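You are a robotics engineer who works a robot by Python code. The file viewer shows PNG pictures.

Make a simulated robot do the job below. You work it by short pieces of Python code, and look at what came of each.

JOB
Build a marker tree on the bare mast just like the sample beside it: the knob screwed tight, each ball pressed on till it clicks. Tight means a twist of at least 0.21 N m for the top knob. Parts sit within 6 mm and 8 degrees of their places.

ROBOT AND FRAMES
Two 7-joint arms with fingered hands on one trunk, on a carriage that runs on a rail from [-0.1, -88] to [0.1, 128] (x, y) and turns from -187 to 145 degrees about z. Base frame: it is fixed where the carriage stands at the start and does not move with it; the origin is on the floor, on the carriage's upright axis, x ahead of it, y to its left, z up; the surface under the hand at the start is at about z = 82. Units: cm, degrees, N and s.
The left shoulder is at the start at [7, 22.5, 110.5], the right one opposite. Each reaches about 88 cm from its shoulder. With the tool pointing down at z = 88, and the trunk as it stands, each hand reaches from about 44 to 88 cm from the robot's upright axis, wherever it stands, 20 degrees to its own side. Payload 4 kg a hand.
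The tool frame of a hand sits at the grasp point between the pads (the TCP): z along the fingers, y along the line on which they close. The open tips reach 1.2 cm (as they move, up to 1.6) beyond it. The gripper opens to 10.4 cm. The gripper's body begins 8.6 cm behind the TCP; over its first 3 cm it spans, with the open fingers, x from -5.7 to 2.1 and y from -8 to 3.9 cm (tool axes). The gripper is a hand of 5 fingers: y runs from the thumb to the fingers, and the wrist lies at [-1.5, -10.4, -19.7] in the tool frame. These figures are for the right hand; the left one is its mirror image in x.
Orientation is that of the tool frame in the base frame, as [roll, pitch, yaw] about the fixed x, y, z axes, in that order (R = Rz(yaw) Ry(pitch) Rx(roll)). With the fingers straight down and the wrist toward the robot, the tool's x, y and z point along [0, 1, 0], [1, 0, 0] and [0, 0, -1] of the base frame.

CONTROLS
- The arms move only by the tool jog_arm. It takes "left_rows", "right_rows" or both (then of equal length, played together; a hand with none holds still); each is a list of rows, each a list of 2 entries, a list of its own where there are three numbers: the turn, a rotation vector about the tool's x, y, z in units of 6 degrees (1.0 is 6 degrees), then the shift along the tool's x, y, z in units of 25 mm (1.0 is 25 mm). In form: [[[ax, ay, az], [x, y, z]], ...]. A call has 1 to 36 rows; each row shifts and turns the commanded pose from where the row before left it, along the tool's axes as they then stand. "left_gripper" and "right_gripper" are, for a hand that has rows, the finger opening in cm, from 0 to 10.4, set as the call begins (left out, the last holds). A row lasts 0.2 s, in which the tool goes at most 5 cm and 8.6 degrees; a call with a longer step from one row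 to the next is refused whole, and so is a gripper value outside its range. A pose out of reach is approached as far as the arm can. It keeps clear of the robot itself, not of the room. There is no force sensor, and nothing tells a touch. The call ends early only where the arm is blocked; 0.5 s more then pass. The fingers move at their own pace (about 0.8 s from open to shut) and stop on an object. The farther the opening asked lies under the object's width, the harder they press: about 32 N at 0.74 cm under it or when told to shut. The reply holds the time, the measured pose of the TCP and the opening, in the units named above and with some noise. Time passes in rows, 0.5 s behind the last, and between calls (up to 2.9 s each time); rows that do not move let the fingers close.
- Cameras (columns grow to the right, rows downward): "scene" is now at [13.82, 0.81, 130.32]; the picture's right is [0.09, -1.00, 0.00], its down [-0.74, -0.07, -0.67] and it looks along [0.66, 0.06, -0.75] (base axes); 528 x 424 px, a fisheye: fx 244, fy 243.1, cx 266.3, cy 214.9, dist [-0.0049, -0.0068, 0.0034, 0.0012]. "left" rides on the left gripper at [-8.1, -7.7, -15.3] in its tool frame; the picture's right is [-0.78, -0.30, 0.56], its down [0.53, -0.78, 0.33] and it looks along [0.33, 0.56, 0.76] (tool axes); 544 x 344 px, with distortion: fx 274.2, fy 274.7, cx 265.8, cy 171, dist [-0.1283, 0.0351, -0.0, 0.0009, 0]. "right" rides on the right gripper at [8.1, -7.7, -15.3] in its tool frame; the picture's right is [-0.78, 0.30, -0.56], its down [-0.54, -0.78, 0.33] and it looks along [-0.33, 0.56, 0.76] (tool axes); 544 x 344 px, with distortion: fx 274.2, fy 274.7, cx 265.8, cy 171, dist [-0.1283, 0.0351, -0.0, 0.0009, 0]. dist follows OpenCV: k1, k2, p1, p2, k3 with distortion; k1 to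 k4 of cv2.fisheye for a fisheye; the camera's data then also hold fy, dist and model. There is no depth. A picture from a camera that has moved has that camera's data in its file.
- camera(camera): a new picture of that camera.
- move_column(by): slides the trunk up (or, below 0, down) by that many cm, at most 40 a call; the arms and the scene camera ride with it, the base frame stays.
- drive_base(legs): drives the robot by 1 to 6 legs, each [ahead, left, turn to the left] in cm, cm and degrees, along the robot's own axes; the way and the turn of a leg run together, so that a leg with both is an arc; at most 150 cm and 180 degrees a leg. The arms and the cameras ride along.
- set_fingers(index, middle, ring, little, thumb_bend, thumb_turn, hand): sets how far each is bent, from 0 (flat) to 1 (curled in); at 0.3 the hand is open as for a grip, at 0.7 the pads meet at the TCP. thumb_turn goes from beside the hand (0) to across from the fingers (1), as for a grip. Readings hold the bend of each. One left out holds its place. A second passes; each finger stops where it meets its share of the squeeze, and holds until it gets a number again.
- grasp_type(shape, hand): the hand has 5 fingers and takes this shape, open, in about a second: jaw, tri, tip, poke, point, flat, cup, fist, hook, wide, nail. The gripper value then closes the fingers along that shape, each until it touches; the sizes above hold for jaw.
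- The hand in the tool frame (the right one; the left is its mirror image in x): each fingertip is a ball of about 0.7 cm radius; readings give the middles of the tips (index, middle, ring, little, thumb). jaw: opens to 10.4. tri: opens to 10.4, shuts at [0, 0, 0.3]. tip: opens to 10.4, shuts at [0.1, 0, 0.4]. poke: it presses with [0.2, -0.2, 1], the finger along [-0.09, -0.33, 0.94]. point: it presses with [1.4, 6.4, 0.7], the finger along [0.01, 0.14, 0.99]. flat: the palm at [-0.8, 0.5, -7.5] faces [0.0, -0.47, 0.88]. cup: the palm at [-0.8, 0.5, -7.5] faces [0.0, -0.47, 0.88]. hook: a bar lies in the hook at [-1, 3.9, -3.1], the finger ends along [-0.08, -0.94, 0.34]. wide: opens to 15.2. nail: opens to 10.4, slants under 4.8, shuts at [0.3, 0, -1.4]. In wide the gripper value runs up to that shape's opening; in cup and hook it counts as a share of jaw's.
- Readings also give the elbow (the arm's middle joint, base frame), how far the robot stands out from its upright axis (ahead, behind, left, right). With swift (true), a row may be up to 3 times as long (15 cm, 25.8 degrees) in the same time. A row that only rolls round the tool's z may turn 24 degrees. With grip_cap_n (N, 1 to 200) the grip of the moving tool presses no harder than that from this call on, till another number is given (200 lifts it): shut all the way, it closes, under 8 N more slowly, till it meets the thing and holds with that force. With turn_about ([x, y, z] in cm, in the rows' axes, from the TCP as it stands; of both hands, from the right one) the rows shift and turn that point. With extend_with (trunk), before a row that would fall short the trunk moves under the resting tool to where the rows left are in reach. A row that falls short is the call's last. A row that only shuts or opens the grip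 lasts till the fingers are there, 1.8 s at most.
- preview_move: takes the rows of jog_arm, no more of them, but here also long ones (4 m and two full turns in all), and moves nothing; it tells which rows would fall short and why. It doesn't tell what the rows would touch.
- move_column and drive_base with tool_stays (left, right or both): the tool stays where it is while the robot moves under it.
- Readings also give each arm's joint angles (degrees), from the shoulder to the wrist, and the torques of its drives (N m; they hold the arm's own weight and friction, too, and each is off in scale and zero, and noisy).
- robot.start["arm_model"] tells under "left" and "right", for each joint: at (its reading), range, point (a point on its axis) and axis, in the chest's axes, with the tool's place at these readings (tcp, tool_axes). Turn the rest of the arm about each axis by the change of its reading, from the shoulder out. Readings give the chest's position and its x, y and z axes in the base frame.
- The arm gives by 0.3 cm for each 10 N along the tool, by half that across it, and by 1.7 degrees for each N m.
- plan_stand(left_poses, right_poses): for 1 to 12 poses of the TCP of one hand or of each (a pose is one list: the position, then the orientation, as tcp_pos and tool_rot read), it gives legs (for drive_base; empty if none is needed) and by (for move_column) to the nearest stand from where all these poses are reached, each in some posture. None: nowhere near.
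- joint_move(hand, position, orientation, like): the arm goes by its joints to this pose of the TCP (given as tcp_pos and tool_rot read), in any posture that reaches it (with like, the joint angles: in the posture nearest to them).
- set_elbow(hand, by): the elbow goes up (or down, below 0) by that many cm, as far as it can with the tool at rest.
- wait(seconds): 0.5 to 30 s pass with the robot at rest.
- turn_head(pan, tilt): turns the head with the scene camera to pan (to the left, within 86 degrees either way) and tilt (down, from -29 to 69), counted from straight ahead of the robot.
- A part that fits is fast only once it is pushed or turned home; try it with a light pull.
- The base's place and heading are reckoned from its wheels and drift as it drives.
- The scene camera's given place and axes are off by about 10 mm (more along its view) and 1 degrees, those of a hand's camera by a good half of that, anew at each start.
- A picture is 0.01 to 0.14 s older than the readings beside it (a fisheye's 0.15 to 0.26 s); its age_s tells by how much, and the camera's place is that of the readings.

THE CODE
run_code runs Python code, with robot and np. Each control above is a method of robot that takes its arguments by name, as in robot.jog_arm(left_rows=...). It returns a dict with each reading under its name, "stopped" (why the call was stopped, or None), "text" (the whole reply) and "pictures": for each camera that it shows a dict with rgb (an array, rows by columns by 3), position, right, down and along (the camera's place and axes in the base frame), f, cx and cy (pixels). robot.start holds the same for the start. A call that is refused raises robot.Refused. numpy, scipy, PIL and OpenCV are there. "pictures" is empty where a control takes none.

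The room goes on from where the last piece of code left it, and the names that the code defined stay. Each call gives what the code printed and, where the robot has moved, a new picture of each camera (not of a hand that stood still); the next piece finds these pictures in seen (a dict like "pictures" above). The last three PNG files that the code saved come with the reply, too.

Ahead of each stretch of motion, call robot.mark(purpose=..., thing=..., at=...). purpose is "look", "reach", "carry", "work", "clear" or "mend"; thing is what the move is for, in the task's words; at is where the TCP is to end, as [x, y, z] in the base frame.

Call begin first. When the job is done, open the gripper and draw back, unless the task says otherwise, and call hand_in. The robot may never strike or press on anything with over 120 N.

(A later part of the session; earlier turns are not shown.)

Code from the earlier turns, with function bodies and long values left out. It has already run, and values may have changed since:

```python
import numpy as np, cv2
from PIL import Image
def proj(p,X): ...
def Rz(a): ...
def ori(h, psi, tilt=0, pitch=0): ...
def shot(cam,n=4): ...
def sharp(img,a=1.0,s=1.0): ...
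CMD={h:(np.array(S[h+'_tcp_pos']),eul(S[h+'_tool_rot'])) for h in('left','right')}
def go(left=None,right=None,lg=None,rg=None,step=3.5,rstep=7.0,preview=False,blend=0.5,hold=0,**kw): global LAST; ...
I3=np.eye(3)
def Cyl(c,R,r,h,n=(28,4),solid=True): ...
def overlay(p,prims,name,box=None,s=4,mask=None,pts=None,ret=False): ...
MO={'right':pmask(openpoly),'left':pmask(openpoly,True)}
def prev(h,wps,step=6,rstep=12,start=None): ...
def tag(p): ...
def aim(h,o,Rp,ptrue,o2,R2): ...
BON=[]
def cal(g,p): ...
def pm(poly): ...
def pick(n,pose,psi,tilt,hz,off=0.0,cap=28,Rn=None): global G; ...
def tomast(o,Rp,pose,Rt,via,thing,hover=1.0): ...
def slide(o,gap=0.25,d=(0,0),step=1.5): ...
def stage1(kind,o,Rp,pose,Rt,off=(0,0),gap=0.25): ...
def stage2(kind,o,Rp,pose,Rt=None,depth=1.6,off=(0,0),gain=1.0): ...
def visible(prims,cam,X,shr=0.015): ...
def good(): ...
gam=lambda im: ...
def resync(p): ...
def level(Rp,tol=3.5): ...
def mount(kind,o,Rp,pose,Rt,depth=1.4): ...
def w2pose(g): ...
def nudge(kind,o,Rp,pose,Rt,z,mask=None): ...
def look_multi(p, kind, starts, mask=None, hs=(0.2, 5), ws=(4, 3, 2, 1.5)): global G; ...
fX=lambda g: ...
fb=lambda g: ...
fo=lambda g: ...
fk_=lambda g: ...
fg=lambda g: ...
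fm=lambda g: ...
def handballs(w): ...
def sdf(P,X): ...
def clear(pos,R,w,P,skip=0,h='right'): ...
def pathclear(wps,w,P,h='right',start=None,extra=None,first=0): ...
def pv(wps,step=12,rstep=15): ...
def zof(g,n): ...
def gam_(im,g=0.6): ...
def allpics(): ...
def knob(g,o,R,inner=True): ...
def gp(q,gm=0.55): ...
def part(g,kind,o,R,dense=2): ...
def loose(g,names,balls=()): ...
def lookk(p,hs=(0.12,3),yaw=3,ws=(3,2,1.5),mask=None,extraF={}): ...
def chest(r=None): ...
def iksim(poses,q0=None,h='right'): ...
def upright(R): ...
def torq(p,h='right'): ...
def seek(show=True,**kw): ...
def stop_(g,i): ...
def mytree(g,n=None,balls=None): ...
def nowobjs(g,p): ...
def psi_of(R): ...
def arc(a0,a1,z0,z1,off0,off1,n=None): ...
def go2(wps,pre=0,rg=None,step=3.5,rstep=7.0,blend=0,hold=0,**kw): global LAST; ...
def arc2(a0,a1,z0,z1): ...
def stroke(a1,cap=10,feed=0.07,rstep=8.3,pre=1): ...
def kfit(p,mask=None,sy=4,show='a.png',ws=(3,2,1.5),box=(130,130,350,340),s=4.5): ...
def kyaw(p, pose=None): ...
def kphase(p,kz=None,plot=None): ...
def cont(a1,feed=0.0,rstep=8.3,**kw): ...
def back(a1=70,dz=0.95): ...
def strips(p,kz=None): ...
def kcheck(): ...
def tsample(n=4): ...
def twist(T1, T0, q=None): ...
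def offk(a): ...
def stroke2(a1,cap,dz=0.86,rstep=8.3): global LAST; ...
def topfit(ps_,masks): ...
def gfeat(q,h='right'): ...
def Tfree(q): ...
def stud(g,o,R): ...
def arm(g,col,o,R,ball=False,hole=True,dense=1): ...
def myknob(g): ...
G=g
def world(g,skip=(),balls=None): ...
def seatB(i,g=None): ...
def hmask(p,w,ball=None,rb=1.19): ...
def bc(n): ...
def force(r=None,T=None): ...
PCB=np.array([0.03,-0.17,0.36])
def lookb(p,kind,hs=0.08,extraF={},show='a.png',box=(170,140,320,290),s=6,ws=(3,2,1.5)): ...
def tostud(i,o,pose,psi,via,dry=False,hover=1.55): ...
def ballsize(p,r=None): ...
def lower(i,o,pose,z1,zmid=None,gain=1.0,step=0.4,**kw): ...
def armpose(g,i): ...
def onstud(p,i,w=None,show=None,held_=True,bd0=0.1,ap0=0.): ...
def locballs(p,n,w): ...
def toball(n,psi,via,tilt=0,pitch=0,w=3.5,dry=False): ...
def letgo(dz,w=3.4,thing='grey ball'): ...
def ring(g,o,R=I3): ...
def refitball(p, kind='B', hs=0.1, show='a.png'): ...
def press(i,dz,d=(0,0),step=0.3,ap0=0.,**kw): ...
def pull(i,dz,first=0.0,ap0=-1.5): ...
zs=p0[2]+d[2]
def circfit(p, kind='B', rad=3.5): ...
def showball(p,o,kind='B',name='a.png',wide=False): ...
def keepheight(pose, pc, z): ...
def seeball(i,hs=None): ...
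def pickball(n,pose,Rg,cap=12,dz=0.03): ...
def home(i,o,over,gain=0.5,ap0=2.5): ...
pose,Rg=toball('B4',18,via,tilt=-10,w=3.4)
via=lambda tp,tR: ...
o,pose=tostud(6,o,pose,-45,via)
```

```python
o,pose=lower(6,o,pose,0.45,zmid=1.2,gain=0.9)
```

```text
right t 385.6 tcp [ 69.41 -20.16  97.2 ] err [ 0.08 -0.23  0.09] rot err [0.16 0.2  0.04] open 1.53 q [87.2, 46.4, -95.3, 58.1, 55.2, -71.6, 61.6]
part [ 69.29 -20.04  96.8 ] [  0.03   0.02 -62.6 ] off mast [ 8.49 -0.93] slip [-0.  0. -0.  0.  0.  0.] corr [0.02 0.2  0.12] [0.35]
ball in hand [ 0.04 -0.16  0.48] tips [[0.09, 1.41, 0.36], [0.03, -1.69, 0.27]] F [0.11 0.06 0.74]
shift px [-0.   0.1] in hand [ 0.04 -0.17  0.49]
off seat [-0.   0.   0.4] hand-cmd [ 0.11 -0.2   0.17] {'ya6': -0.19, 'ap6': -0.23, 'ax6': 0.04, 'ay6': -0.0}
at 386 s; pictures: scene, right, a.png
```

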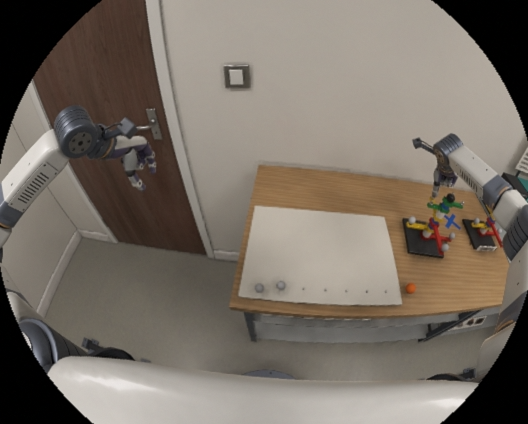

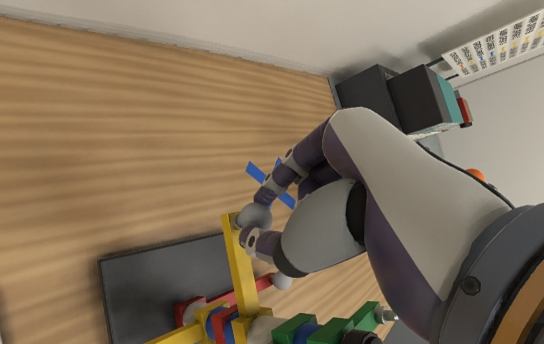

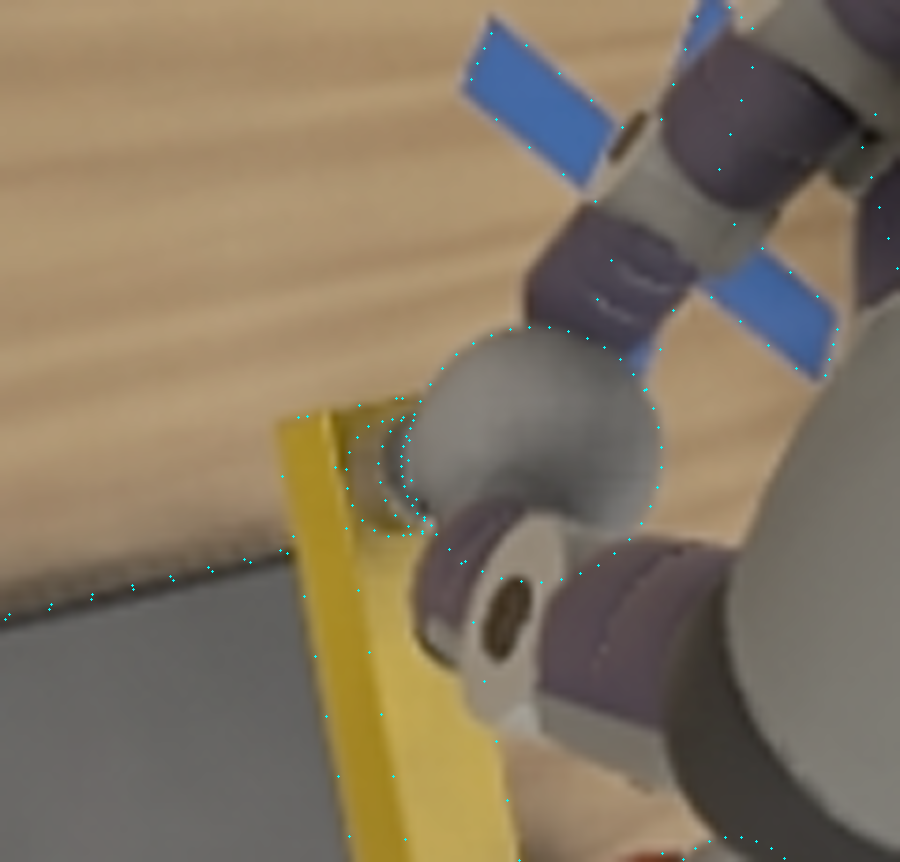

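```python
G['ap6']=0.
bd,ap,Fv=home(6,o,1.3); Image.open('a.png').save('b.png')
if bd<0.12 and Fv[2]<-5.5: bd,ap,Fv=pull(6,zs+0.38-CMD['right'][0][2],ap0=-0.8)
```

```text
right t 387.0 tcp [ 69.42 -20.01  96.37] err [ 0.09 -0.08  0.99] rot err [ 0.09 -0.29  0.11] open 1.55 q [86.0, 45.9, -95.0, 57.3, 54.5, -70.5, 62.1]
ball above its seat -0.03 (+-0.03) arm pitch 2.6 yaw -0.1 [0.3]
F [ -1.58   1.81 -11.18] [[0.09, 1.41, 0.36], [0.09, -1.49, 0.28]]
right t 388.6 tcp [ 69.25 -20.17  97.06] err [-0.08 -0.24  0.  ] rot err [ 0.23 -0.01  0.16] open 1.49 q [86.7, 46.5, -94.6, 58.2, 54.7, -71.7, 61.5]
ball above its seat -0.01 (+-0.03) arm pitch -1.6 yaw -0.2 [0.29]
F [0.01 0.36 2.05] tips [[0.09, 1.41, 0.36], [0.18, -1.65, 0.32]]
at 389 s; pictures: scene, b.png, a.png
```

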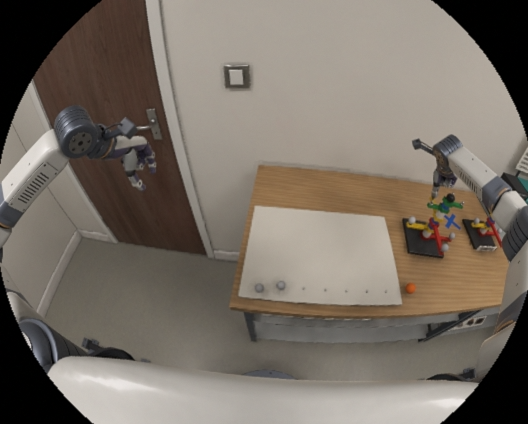

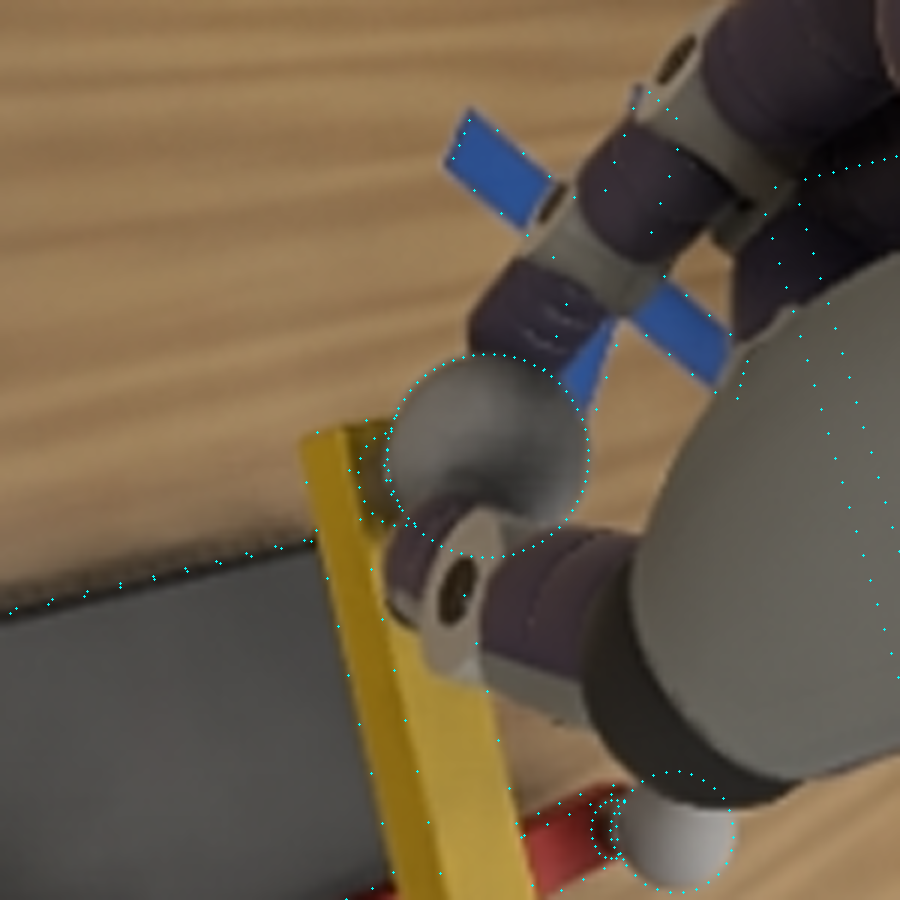

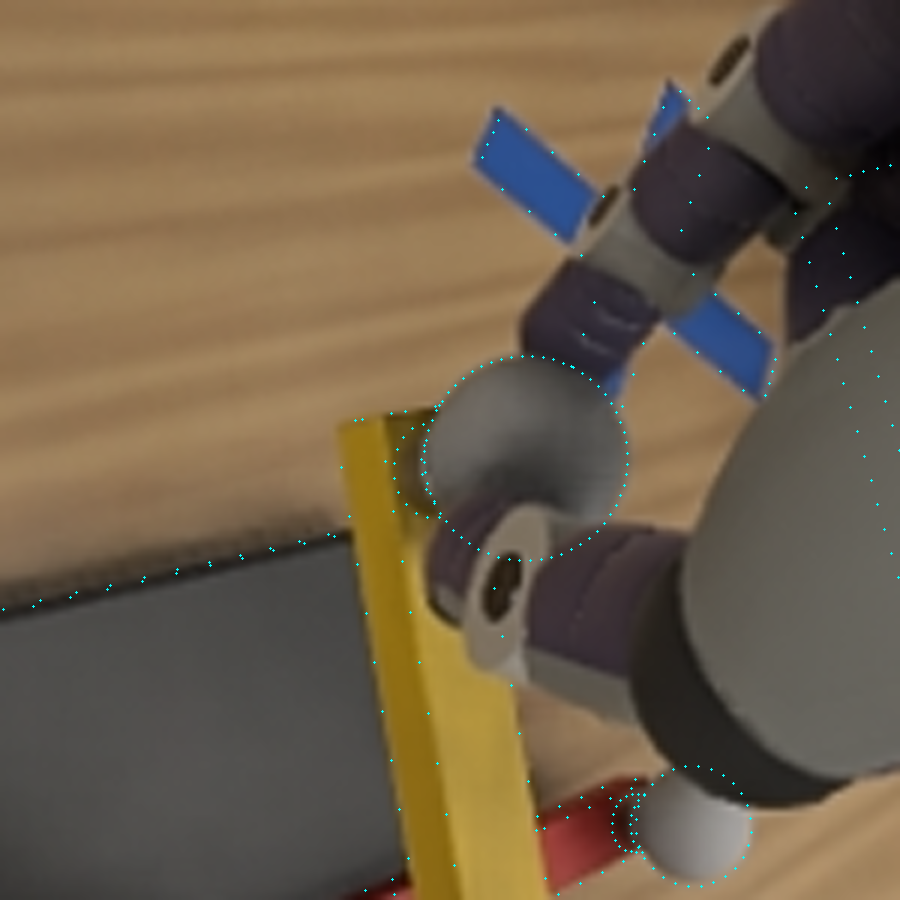

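```python
r=letgo(0.38); BON.append(6); G['ap6']=0.
p=tag(shot('right',8)); onstud(p,6,show='b.png',held_=False); pR6=p
P=world(G)
for a in(0,15,30,40):
    R=ori('right',a,-10); print(8,a,[clear(seatB(8)-R@PCB+[0,0,dz],R,3.4,P,skip=0) for dz in(-0.4,2)])
p0,R0_=CMD['right']
via=[(p0+[0,0.2,2.4],R0_,2.2),(np.array([69,-13,100.5]),R0_,4.2),(np.array([62,-1,100.5]),ori('right',-25,-10),4.8),(np.array([45.0,23,94.5]),ori('right',14,-10),4.8)]
toball('B5',22,via,tilt=-10,w=3.4,dry=True)
```

```text
right t 389.6 tcp [ 69.4  -20.03  96.71] err [ 0.07 -0.1   0.03] rot err [ 0.16 -0.08 -0.03] open 3.29 q [86.3, 46.3, -94.5, 57.9, 54.6, -71.4, 61.6]
ball above its seat 0.04 (+-0.03) arm pitch 0.4 yaw -0.7 [0.29]
8 0 [{'thumb': 1.34, 'index': 1.49, 'little': 2.02}, {'thumb': 2.54, 'index': 2.61, 'ring': 3.67}]
8 15 [{'thumb': 1.34, 'index': 1.49, 'little': 2.36}, {'thumb': 2.54, 'index': 2.61, 'ring': 3.9}]
8 30 [{'thumb': 1.23, 'index': 1.41, 'ring': 2.7}, {'thumb': 1.96, 'index': 2.61, 'ring': 4.14}]
8 40 [{'thumb': 1.06, 'index': 1.38, 'ring': 2.93}, {'thumb': 1.61, 'index': 2.61, 'ring': 4.35}]
17 rows: index 0.4, index 0.6, index 1.9, thumb 4.1, thumb 5.8, little 7.2, little 9.6, little 12.8, index 13.9, index 13.0, index 12.1, index 11.1, thumb 10.0, thumb 7.0, thumb 4.8, thumb 2.9, thumb 1.4
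17 every row is in reach
right fingertips at the last pose, as now bent (base frame): [[42.8, 30.8, 84.2], [40.0, 29.7, 89.7], [40.3, 28.3, 90.9], [40.7, 27.3, 91.8], [38.1, 29.0, 84.3]]
at 390 s; pictures: scene, right, b.png
```

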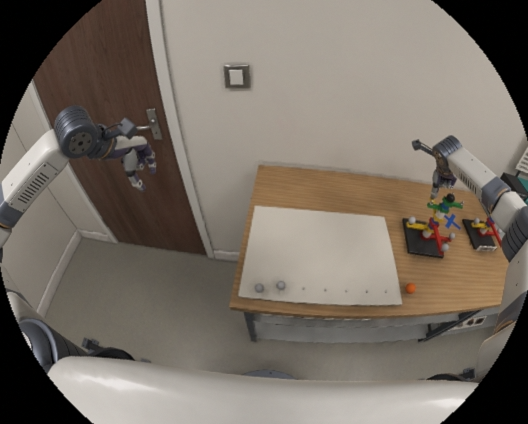

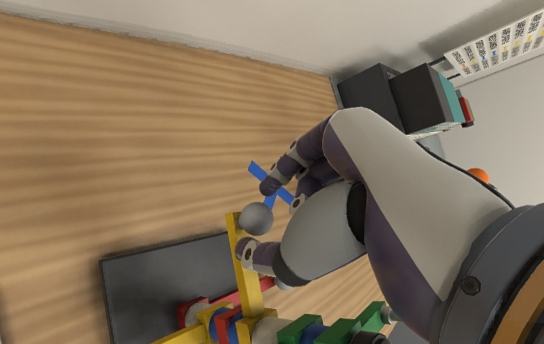

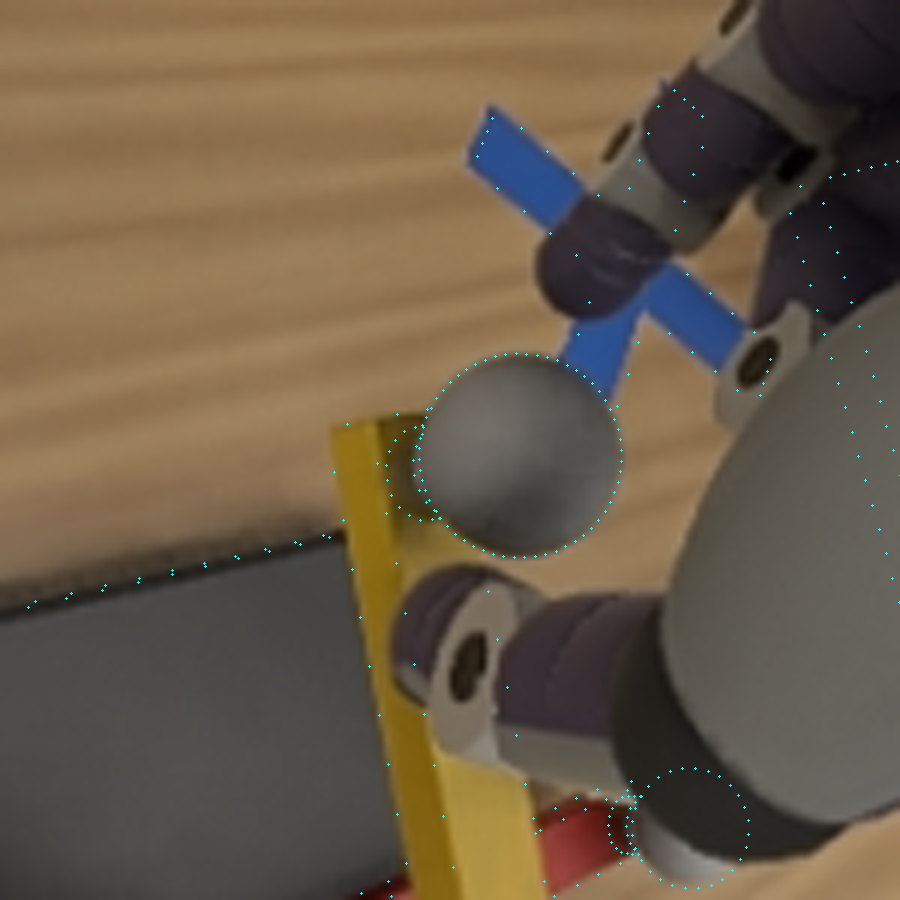

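```python
pose,Rg=toball('B5',22,via,tilt=-10,w=3.4)
```

```text
right t 393.6 tcp [40.42 30.   87.03] err [-0.03 -0.07  0.25] rot err [ 0.  -0.   0.1] open 3.29 q [74.9, 19.5, -108.4, 123.8, 27.1, -87.7, 88.1]
corr [ 0.13 -0.1  -0.06] [0.21]
B5 moved [ 0.01 -0.03  0.  ]
at 394 s; pictures: scene, right, a.png
```

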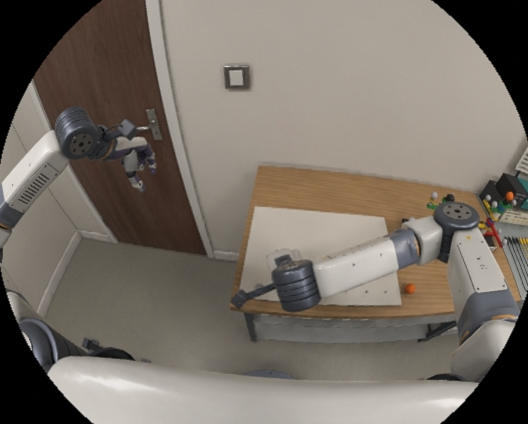

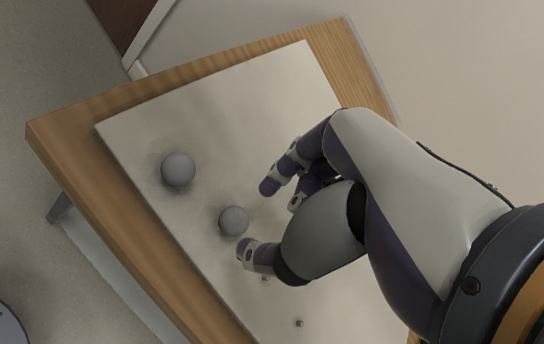

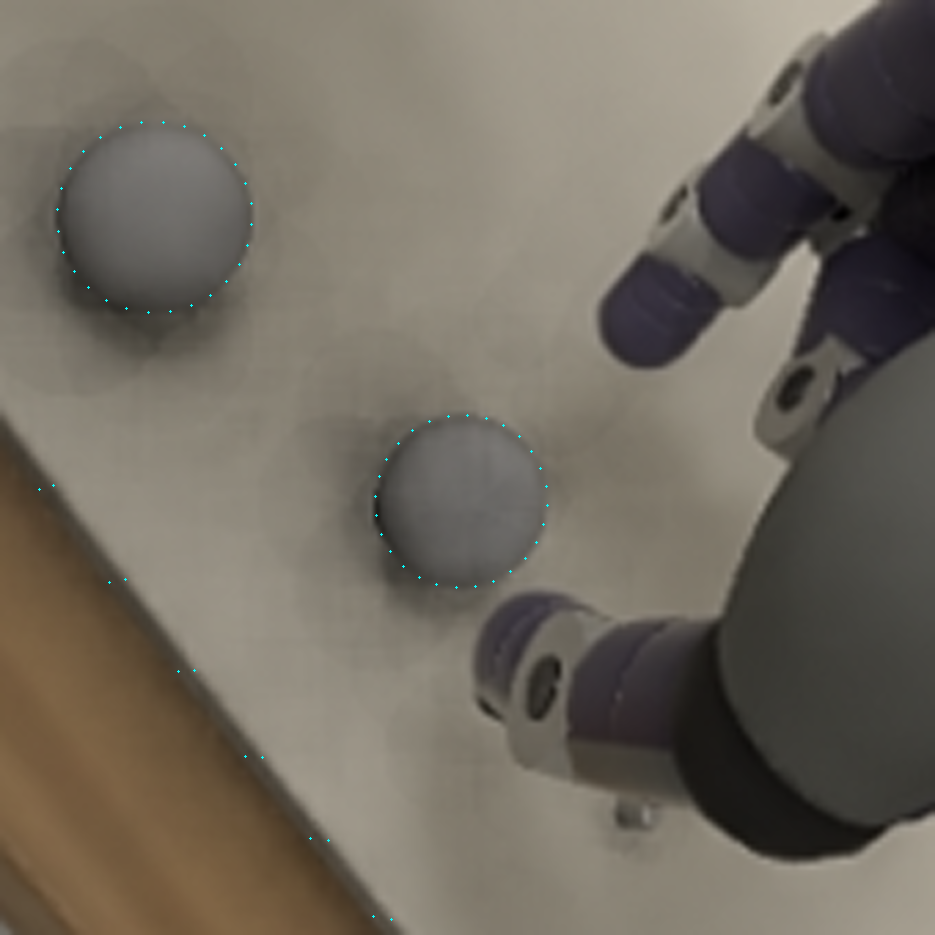

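```python
o,pose=pickball('B5',pose,Rg)
via=lambda tp,tR:[(np.array([46,19,95.0]),ori('right',20,-10),4.8),(tp+[-2.5,6.5,1.8],tR,4.8),(tp+[-0.2,0.9,1.0],tR,3.0)]
tostud(8,o,pose,15,via,dry=True)
```

```text
right t 394.5 tcp [40.39 30.06 84.52] err [-0.01 -0.17  0.15] rot err [-0.04 -0.17  0.  ] open 3.29 q [72.2, 19.1, -110.2, 121.2, 23.7, -86.0, 88.5]
right t 396.1 tcp [40.36 30.04 84.53] err [-0.04 -0.19  0.16] rot err [-0.04 -0.17  0.  ] open 1.68 q [72.2, 19.1, -110.2, 121.2, 23.7, -86.0, 88.5]
[[0.03, 1.35, 0.37], [0.01, -1.82, 0.29]]
corr [ 0.24 -0.07  0.01] [0.12]
expected in hand [ 0.11 -0.11  0.31]
shift px [ 0.9 -0.1] in hand [ 0.07 -0.18  0.27]
in hand [ 0.05 -0.17  0.3 ] tips [ 0.02 -0.23  0.33] ball moved [-0.03 -0.07  0.02]
15 rows: held 0.4, held 2.0, held 4.1, held 6.5, held 8.9, held 10.9, held 12.4, held 13.8, held 15.2, little 12.2, held 9.0, held 6.0, held 3.5, held 1.6, held 0.5
15 every row is in reach
right fingertips at the last pose, as now bent (base frame): [[62.8, -13.2, 99.8], [61.1, -13.5, 105.7], [61.1, -15.0, 106.8], [61.3, -16.0, 107.5], [59.7, -14.0, 99.9]]
at 396 s; pictures: scene, right, a.png
```

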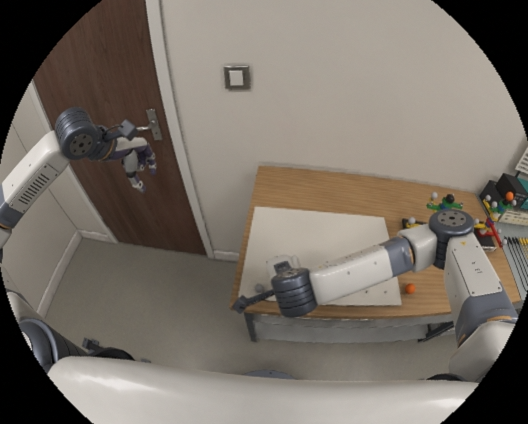

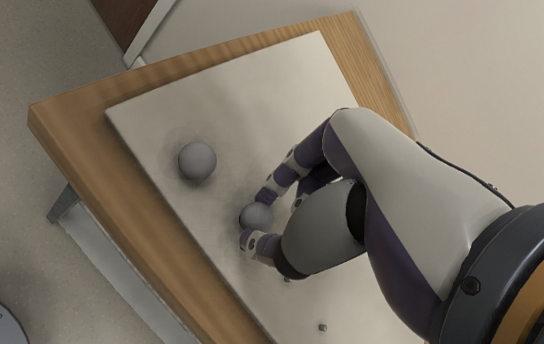

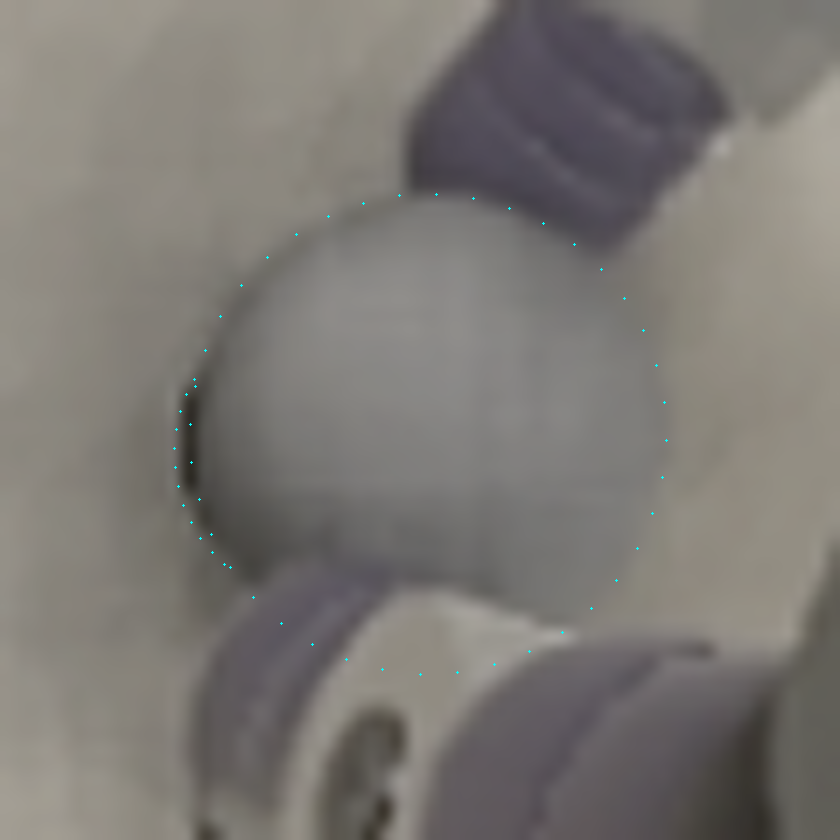

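```python
def tostud(i,o,pose,psi,via,dry=False,hover=1.55,peg=False):
    Rh=Rz(psi-psi_of(pose[1]))@pose[1]; kind='o' if i=='o' else 'B'
    tp,tR=aim('right',o,pose[1],pose[0],seatB(i)+[0,0,hover],Rh); p0,R0_=CMD['right']
    wps=([(p0+[0,0,1.2],R0_,1.0),(p0+[0,0,3.5],R0_,2.5)] if peg else [(p0+[0,0,2.5],R0_,2.2)])+via(tp,tR)+[(tp,tR,2.0)]
    if dry: pathclear(wps,1.6,world(G),extra=(np.array([G['_ho']]),np.array([1.2 if kind=='B' else 1.6]))); prev('right',wps+[(tp-[0,0,2.2],tR)],step=9,rstep=14); return
    robot.mark(purpose='carry',thing='orange ball' if i=='o' else 'grey ball',at=(tp-[0,0,hover]).tolist())
    r=go(right=wps); return seeball(i)
o,pose=tostud(8,o,pose,15,via,peg=True)
```

```text
right t 399.7 tcp [ 61.46 -13.57 102.42] err [ 0.09 -0.22  0.04] rot err [ 0.08  0.08 -0.07] open 1.64 q [96.2, 70.1, -98.7, 91.4, 77.5, -51.5, 8.0]
part [ 61.4  -13.69 102.01] [ 0.26  0.52 -6.78] off mast [0.59 5.41] slip [-0. -0. -0.  0.  0.  0.] corr [0.13 0.05 0.07] [0.33]
ball in hand [ 0.05 -0.17  0.3 ] tips [[0.03, 1.35, 0.37], [0.01, -1.82, 0.29]] F [ 1.28  0.11 -1.09]
shift px [0.2 0.1] in hand [ 0.04 -0.17  0.29]
off seat [-0.   -0.08  1.42] hand-cmd [ 0.19 -0.31 -0.06] {'ya8': 0.01, 'ap8': 0.06, 'ax8': 0.01, 'ay8': 0.03}
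at 400 s; pictures: scene, right, a.png
```

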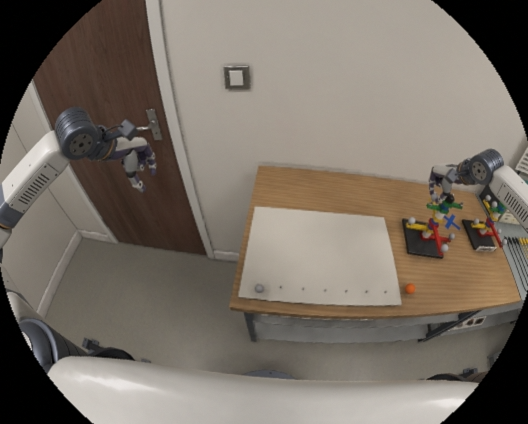

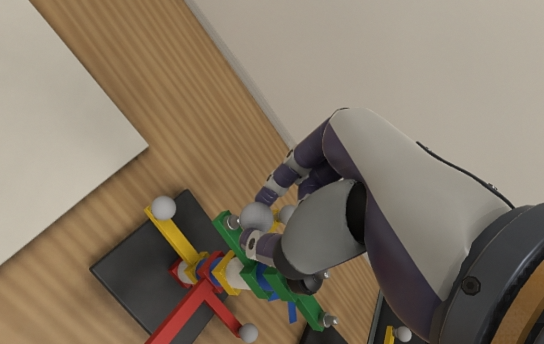

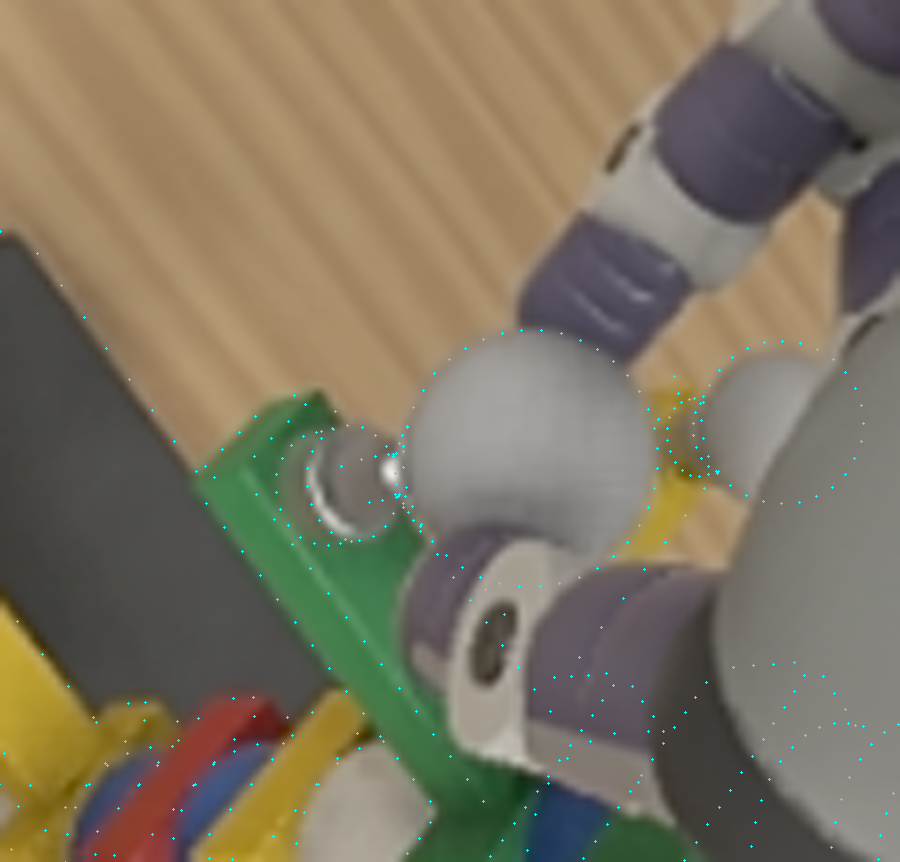

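```python
o,pose=lower(8,o,pose,0.45,gain=0.0)
```

```text
right t 400.8 tcp [ 61.27 -13.49 101.54] err [-0.1  -0.14  0.13] rot err [ 0.08  0.08 -0.17] open 1.64 q [95.1, 70.1, -99.0, 91.4, 76.7, -50.4, 8.6]
part [ 61.38 -13.66 101.11] [ 0.19  0.46 -6.81] off mast [0.58 5.44] slip [-0.  0. -0.  0.  0.  0.] corr [ 0.14 -0.11  0.1 ] [0.37]
ball in hand [ 0.04 -0.17  0.29] tips [[0.03, 1.35, 0.37], [0.01, -1.82, 0.29]] F [ 1.2   0.14 -1.47]
shift px [ 0.1 -0. ] in hand [ 0.04 -0.17  0.29]
off seat [-0.03 -0.06  0.51] hand-cmd [ 0.18 -0.26 -0.  ] {'ya8': -0.09, 'ap8': 0.03, 'ax8': 0.02, 'ay8': 0.05}
at 401 s; pictures: scene, right, a.png
```

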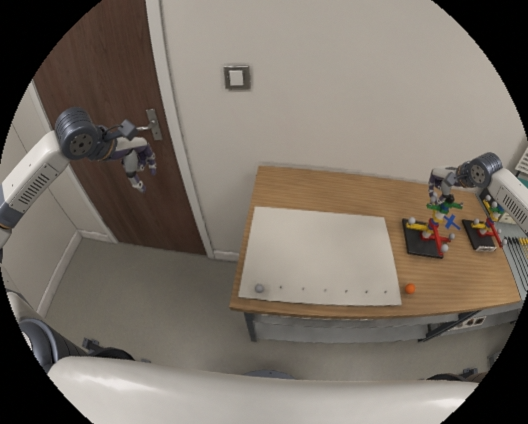

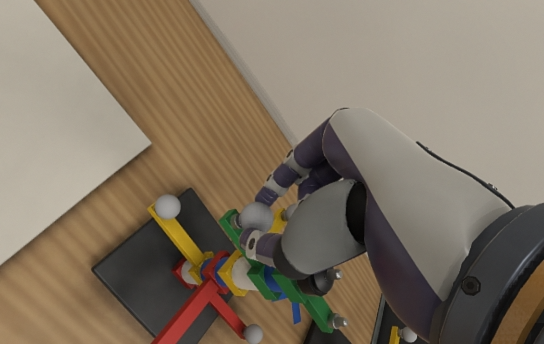

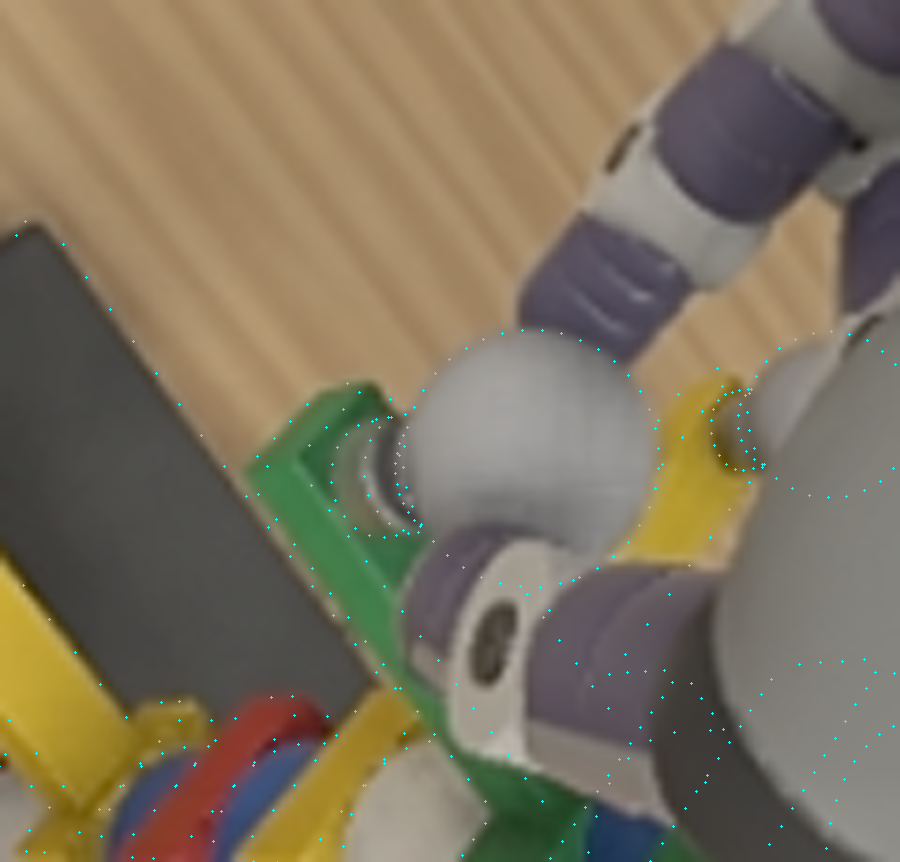

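```python
bd,ap,Fv=home(8,o,1.1,ap0=2.0); Image.open('a.png').save('b.png')
if bd<0.12 and Fv[2]<-5.5: bd,ap,Fv=pull(8,zs+0.30-CMD['right'][0][2],ap0=-0.8)
```

```text
right t 402.2 tcp [ 61.36 -13.43 100.45] err [-0.03 -0.11  0.65] rot err [-0.03 -0.26 -0.11] open 1.65 q [93.7, 69.9, -99.1, 91.3, 75.6, -48.8, 9.3]
ball above its seat -0.09 (+-0.03) arm pitch 2.1 yaw 0.3 [0.31]
F [ 2.29  0.16 -8.65] [[0.08, 1.47, 0.41], [0.01, -1.82, 0.29]]
right t 403.2 tcp [ 61.36 -13.45 101.16] err [-0.03 -0.13 -0.04] rot err [ 0.06  0.17 -0.18] open 1.51 q [94.3, 70.1, -98.5, 91.4, 76.3, -50.2, 8.7]
ball above its seat -0.00 (+-0.03) arm pitch -1.2 yaw 0.4 [0.32]
F [-0.2   0.7   1.27] tips [[0.08, 1.47, 0.41], [-0.02, -1.66, 0.28]]
at 403 s; pictures: scene, right, b.png, a.png
```

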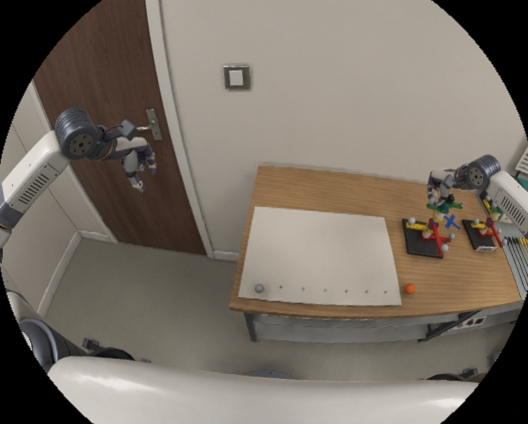

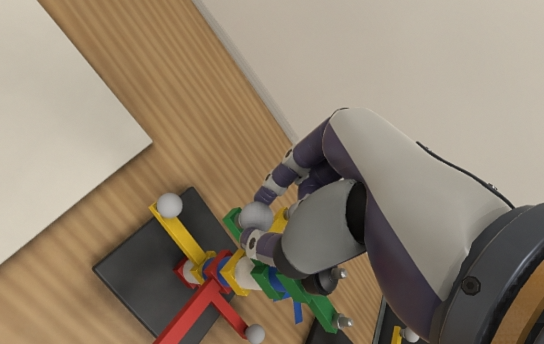

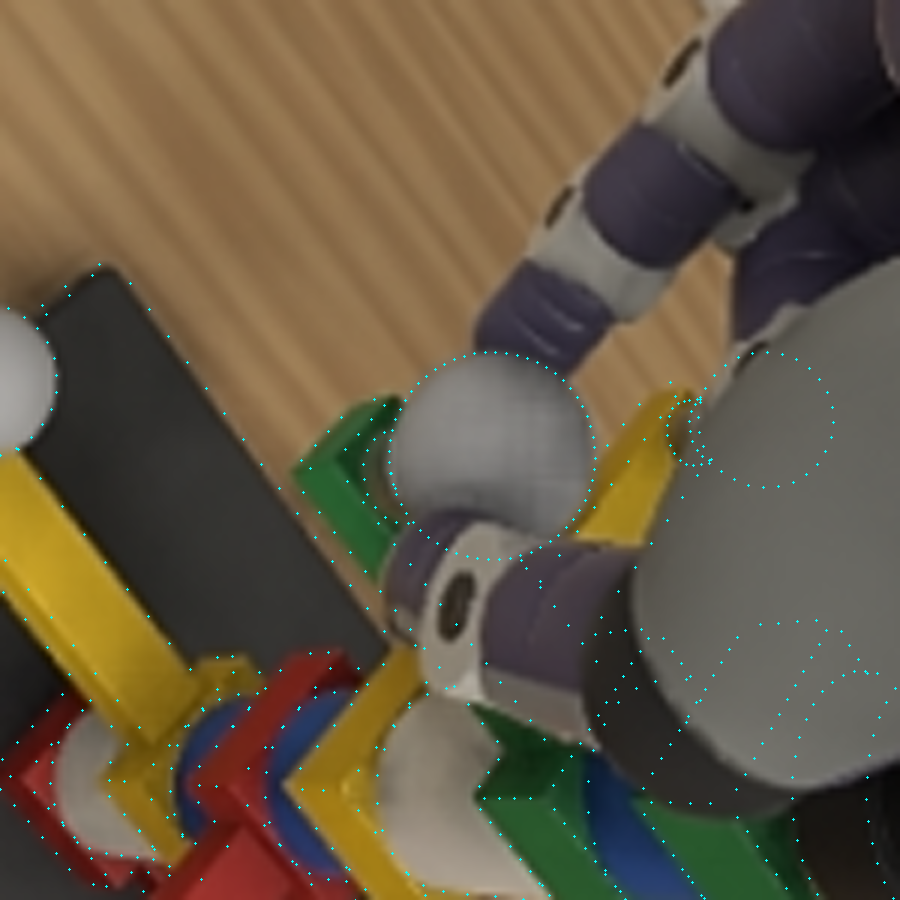

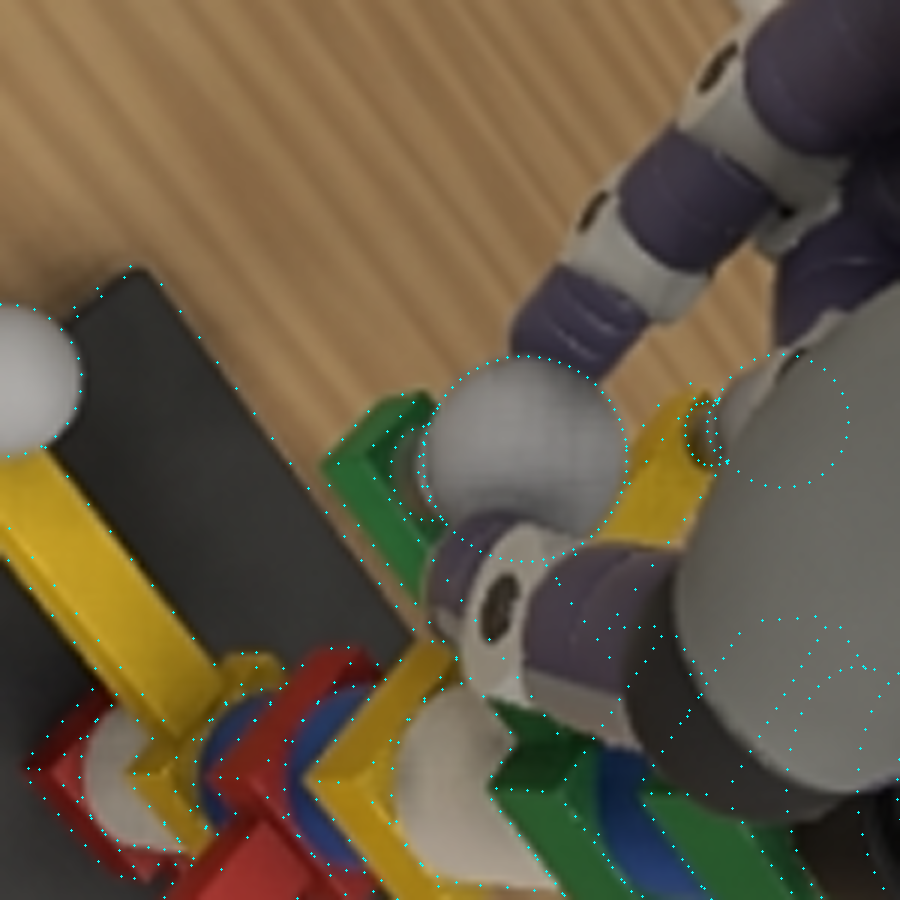

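```python
r=letgo(0.3); BON.append(8); G['ap8']=0.
p=tag(shot('right',8)); onstud(p,8,show='b.png',held_=False); pR8=p
pegs=[Cyl([40.3,y,83.3],I3,.33,.4) for y in range(0,37,6)]; print(bc('B6'))
for a in(60,75,90,105):
    R=ori('right',a,-10); print(a,[clear(bc('B6')-R@PCB,R,w,pegs) for w in(3.4,1.6)])
p0,R0_=CMD['right']
via=[(p0+[0,0.3,2.4],R0_,2.2),(np.array([58,-5,103.0]),ori('right',22,-10),4.5),(np.array([42.5,28,95.0]),ori('right',80,-10),4.8)]
toball('B6',90,via,tilt=-10,w=3.4,dry=True)
print(iksim([(np.array([58,-5,103.0]),ori('right',22,-10)),(np.array([50,12,99.0]),ori('right',50,-10)),(np.array([42.5,28,95.0]),ori('right',80,-10)),(bc('B6'),ori('right',90,-10))]).round())
```

```text
right t 404.1 tcp [ 61.49 -13.5  100.99] err [ 0.1  -0.18  0.09] rot err [ 0.08  0.08 -0.07] open 3.42 q [94.1, 69.9, -98.4, 91.3, 76.2, -49.9, 8.8]
ball above its seat 0.07 (+-0.03) arm pitch 0.8 yaw -0.7 [0.29]
[39.06 35.57 84.12]
60 [{'index': 0.86, 'thumb': 2.51, 'middle': 3.6}, {'index': 0.18, 'thumb': 1.66, 'middle': 3.6}]
75 [{'index': 1.18, 'thumb': 2.33, 'middle': 3.7}, {'index': 0.5, 'thumb': 1.51, 'middle': 3.7}]
90 [{'index': 1.52, 'thumb': 2.1, 'middle': 3.81}, {'index': 0.81, 'thumb': 1.32, 'middle': 3.81}]
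105 [{'thumb': 1.83, 'index': 1.84, 'middle': 3.91}, {'thumb': 1.09, 'index': 1.1, 'middle': 3.91}]
16 rows: thumb 0.6, thumb 1.5, index 3.6, thumb 7.2, little 10.3, little 13.9, index 15.6, index 14.6, index 13.7, index 12.7, index 11.7, index 9.6, index 6.7, index 4.8, thumb 2.9, thumb 1.4
16 every row is in reach
right fingertips at the last pose, as now bent (base frame): [[38.9, 38.0, 84.3], [38.7, 35.3, 90.0], [40.3, 35.0, 91.1], [41.3, 34.9, 91.9], [38.9, 33.0, 84.4]]
[[  96.   70.  -97.  106.   72.  -55.   17.]
 [  92.   62. -100.  123.   66.  -49.   17.]
 [  87.   40. -102.  124.   64.  -44.   10.]
 [  75.   25. -109.  113.   49.  -38.   11.]]
at 404 s; pictures: scene, right, b.png
```

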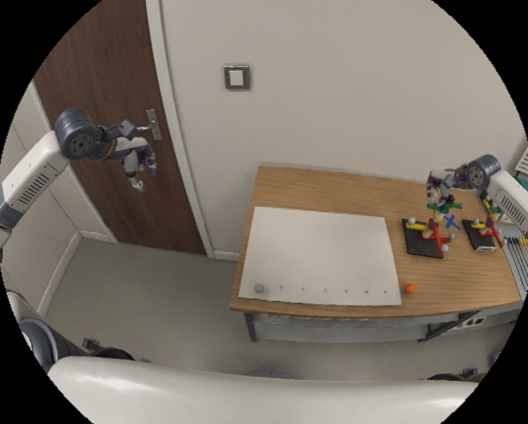

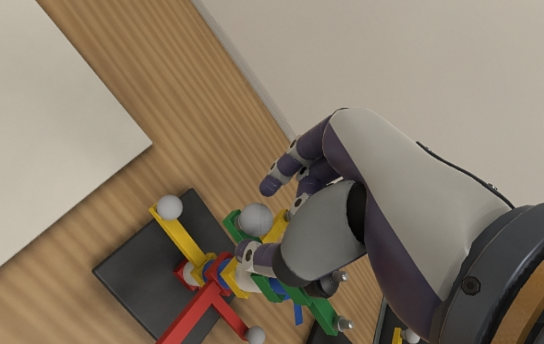

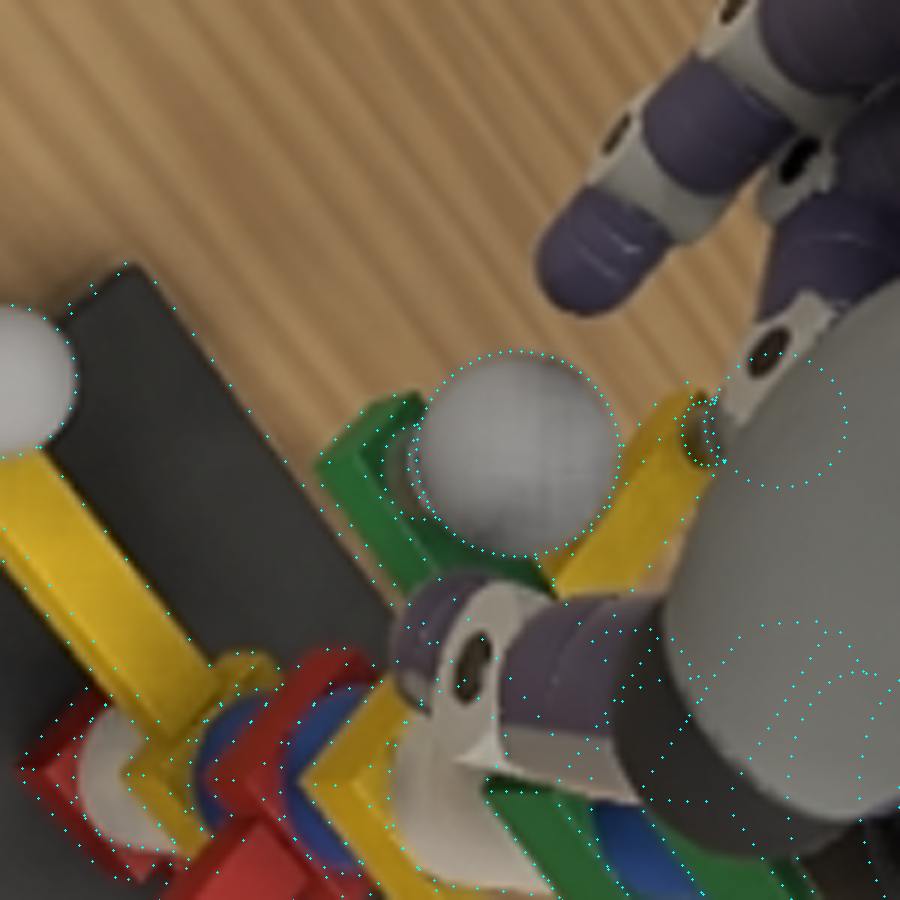

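```python
pose,Rg=toball('B6',90,via,tilt=-10,w=3.4)
```

```text
right t 407.9 tcp [38.98 35.65 86.96] err [ 0.07 -0.05  0.18] rot err [ 0.1  -0.1  -0.08] open 3.51 q [77.6, 25.7, -106.7, 116.4, 52.3, -40.2, 11.3]
corr [ 0.08  0.11 -0.06] [0.13]
B6 moved [-0.19  0.26  0.  ]
at 408 s; pictures: scene, right, a.png
```

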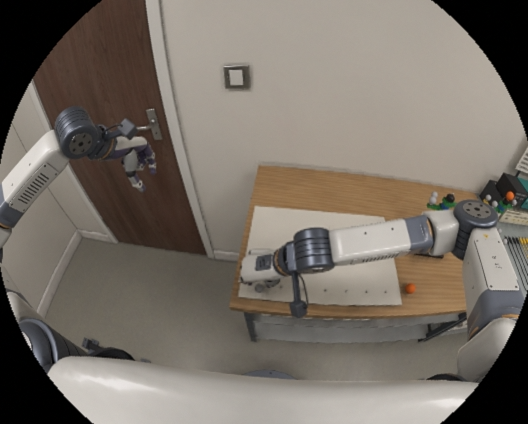

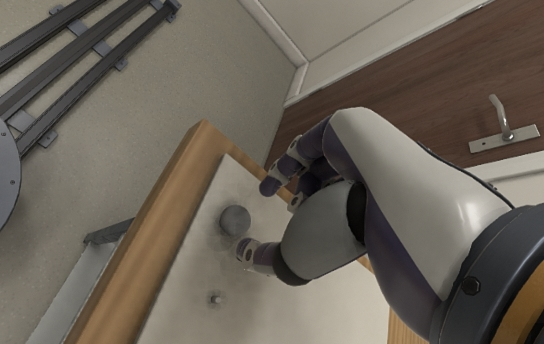

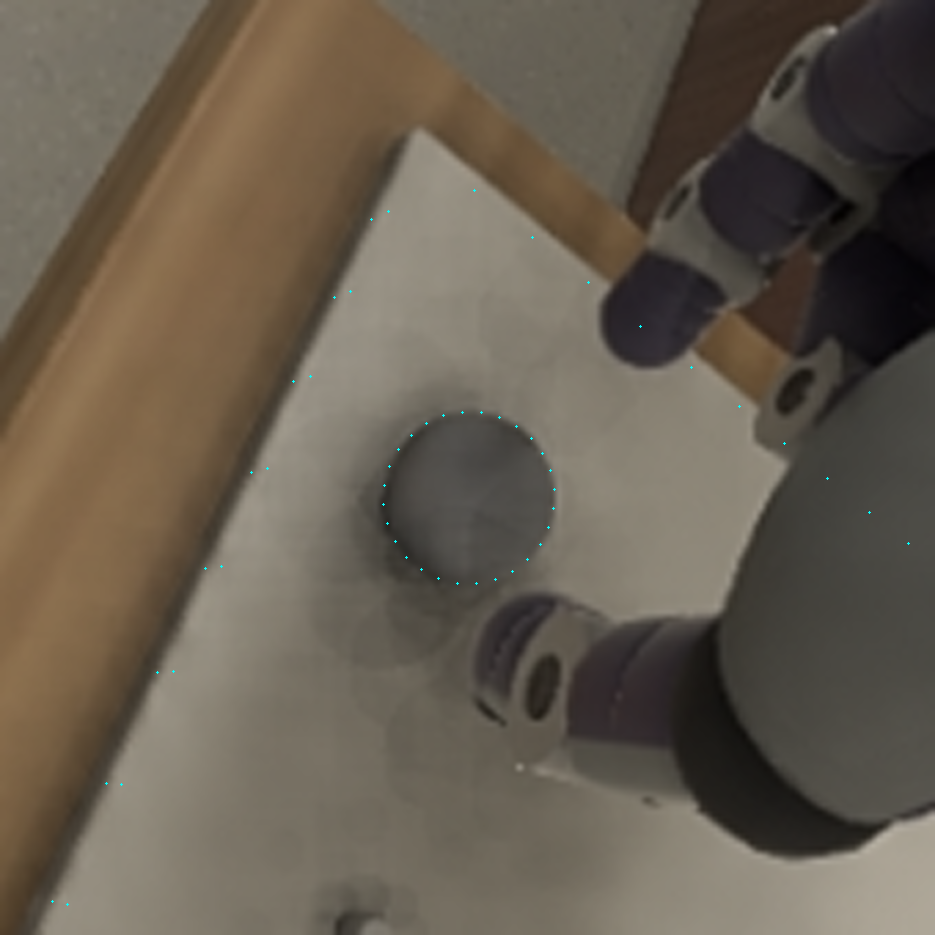

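```python
p=shot('right',24); pc=cal(G,pH); pc=dict(pc); pc['rgb']=p['rgb']; uv=proj(pc,bc('B6'))[0]; box=(int(uv[0]-28),int(uv[1]-28),int(uv[0]+28),int(uv[1]+28))
def stretch(im): f=im.astype(np.float32); lo,hi=np.percentile(f,[0.2,97]); return np.clip((f-lo)/(hi-lo)*255,0,255).astype(np.uint8)
a=overlay(gp(pc,0.65),part(G,'B',bc('B6'),I3)+ring(G,bc('B6')),None,box,10,ret=True); b=cv2.resize(stretch(sharp(p['rgb'],0.4)[box[1]:box[3],box[0]:box[2]]),None,fx=10,fy=10,interpolation=cv2.INTER_CUBIC)
Image.fromarray(np.hstack([a,b])).save('a.png')
k6=bc('B6'); tiles=[]
for n,q in allpics():
    if 'id' not in q: continue
    qc=cal(G,q); uv=proj(qc,k6)[0]; d=k6-qc['position']; L=np.linalg.norm(d); el=np.degrees(np.arccos(-d[2]/L))
    if d@qc['along']>0.5*L and 15<uv[0]<529 and 15<uv[1]<329 and not MO[q['cam']][int(uv[1]),int(uv[0])] and L<40 and el>42:
        M_=np.array([[L/3.5,0,150-uv[0]*L/3.5],[0,L/3.5,150-uv[1]*L/3.5]]); t=cv2.warpAffine(gam_(q['rgb']),M_,(300,300),flags=cv2.INTER_CUBIC); dn=proj(qc,k6-[0,0,1.9])[0]-uv
        cv2.circle(t,(int(150+dn[0]*L/3.5),int(150+dn[1]*L/3.5)),3,(255,0,0),-1); cv2.putText(t,'%s %d %d'%(n,el,np.degrees(np.arctan2(d[1],d[0]))),(5,20),0,0.6,(255,255,0),1); tiles.append(t)
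tiles=tiles[:8]
while len(tiles)%4 or not tiles: tiles.append(np.zeros((300,300,3),np.uint8))
Image.fromarray(np.vstack([np.hstack(tiles[k:k+4]) for k in range(0,len(tiles),4)])).save('b.png')
```

```text
at 408 s; pictures: a.png, b.png
```

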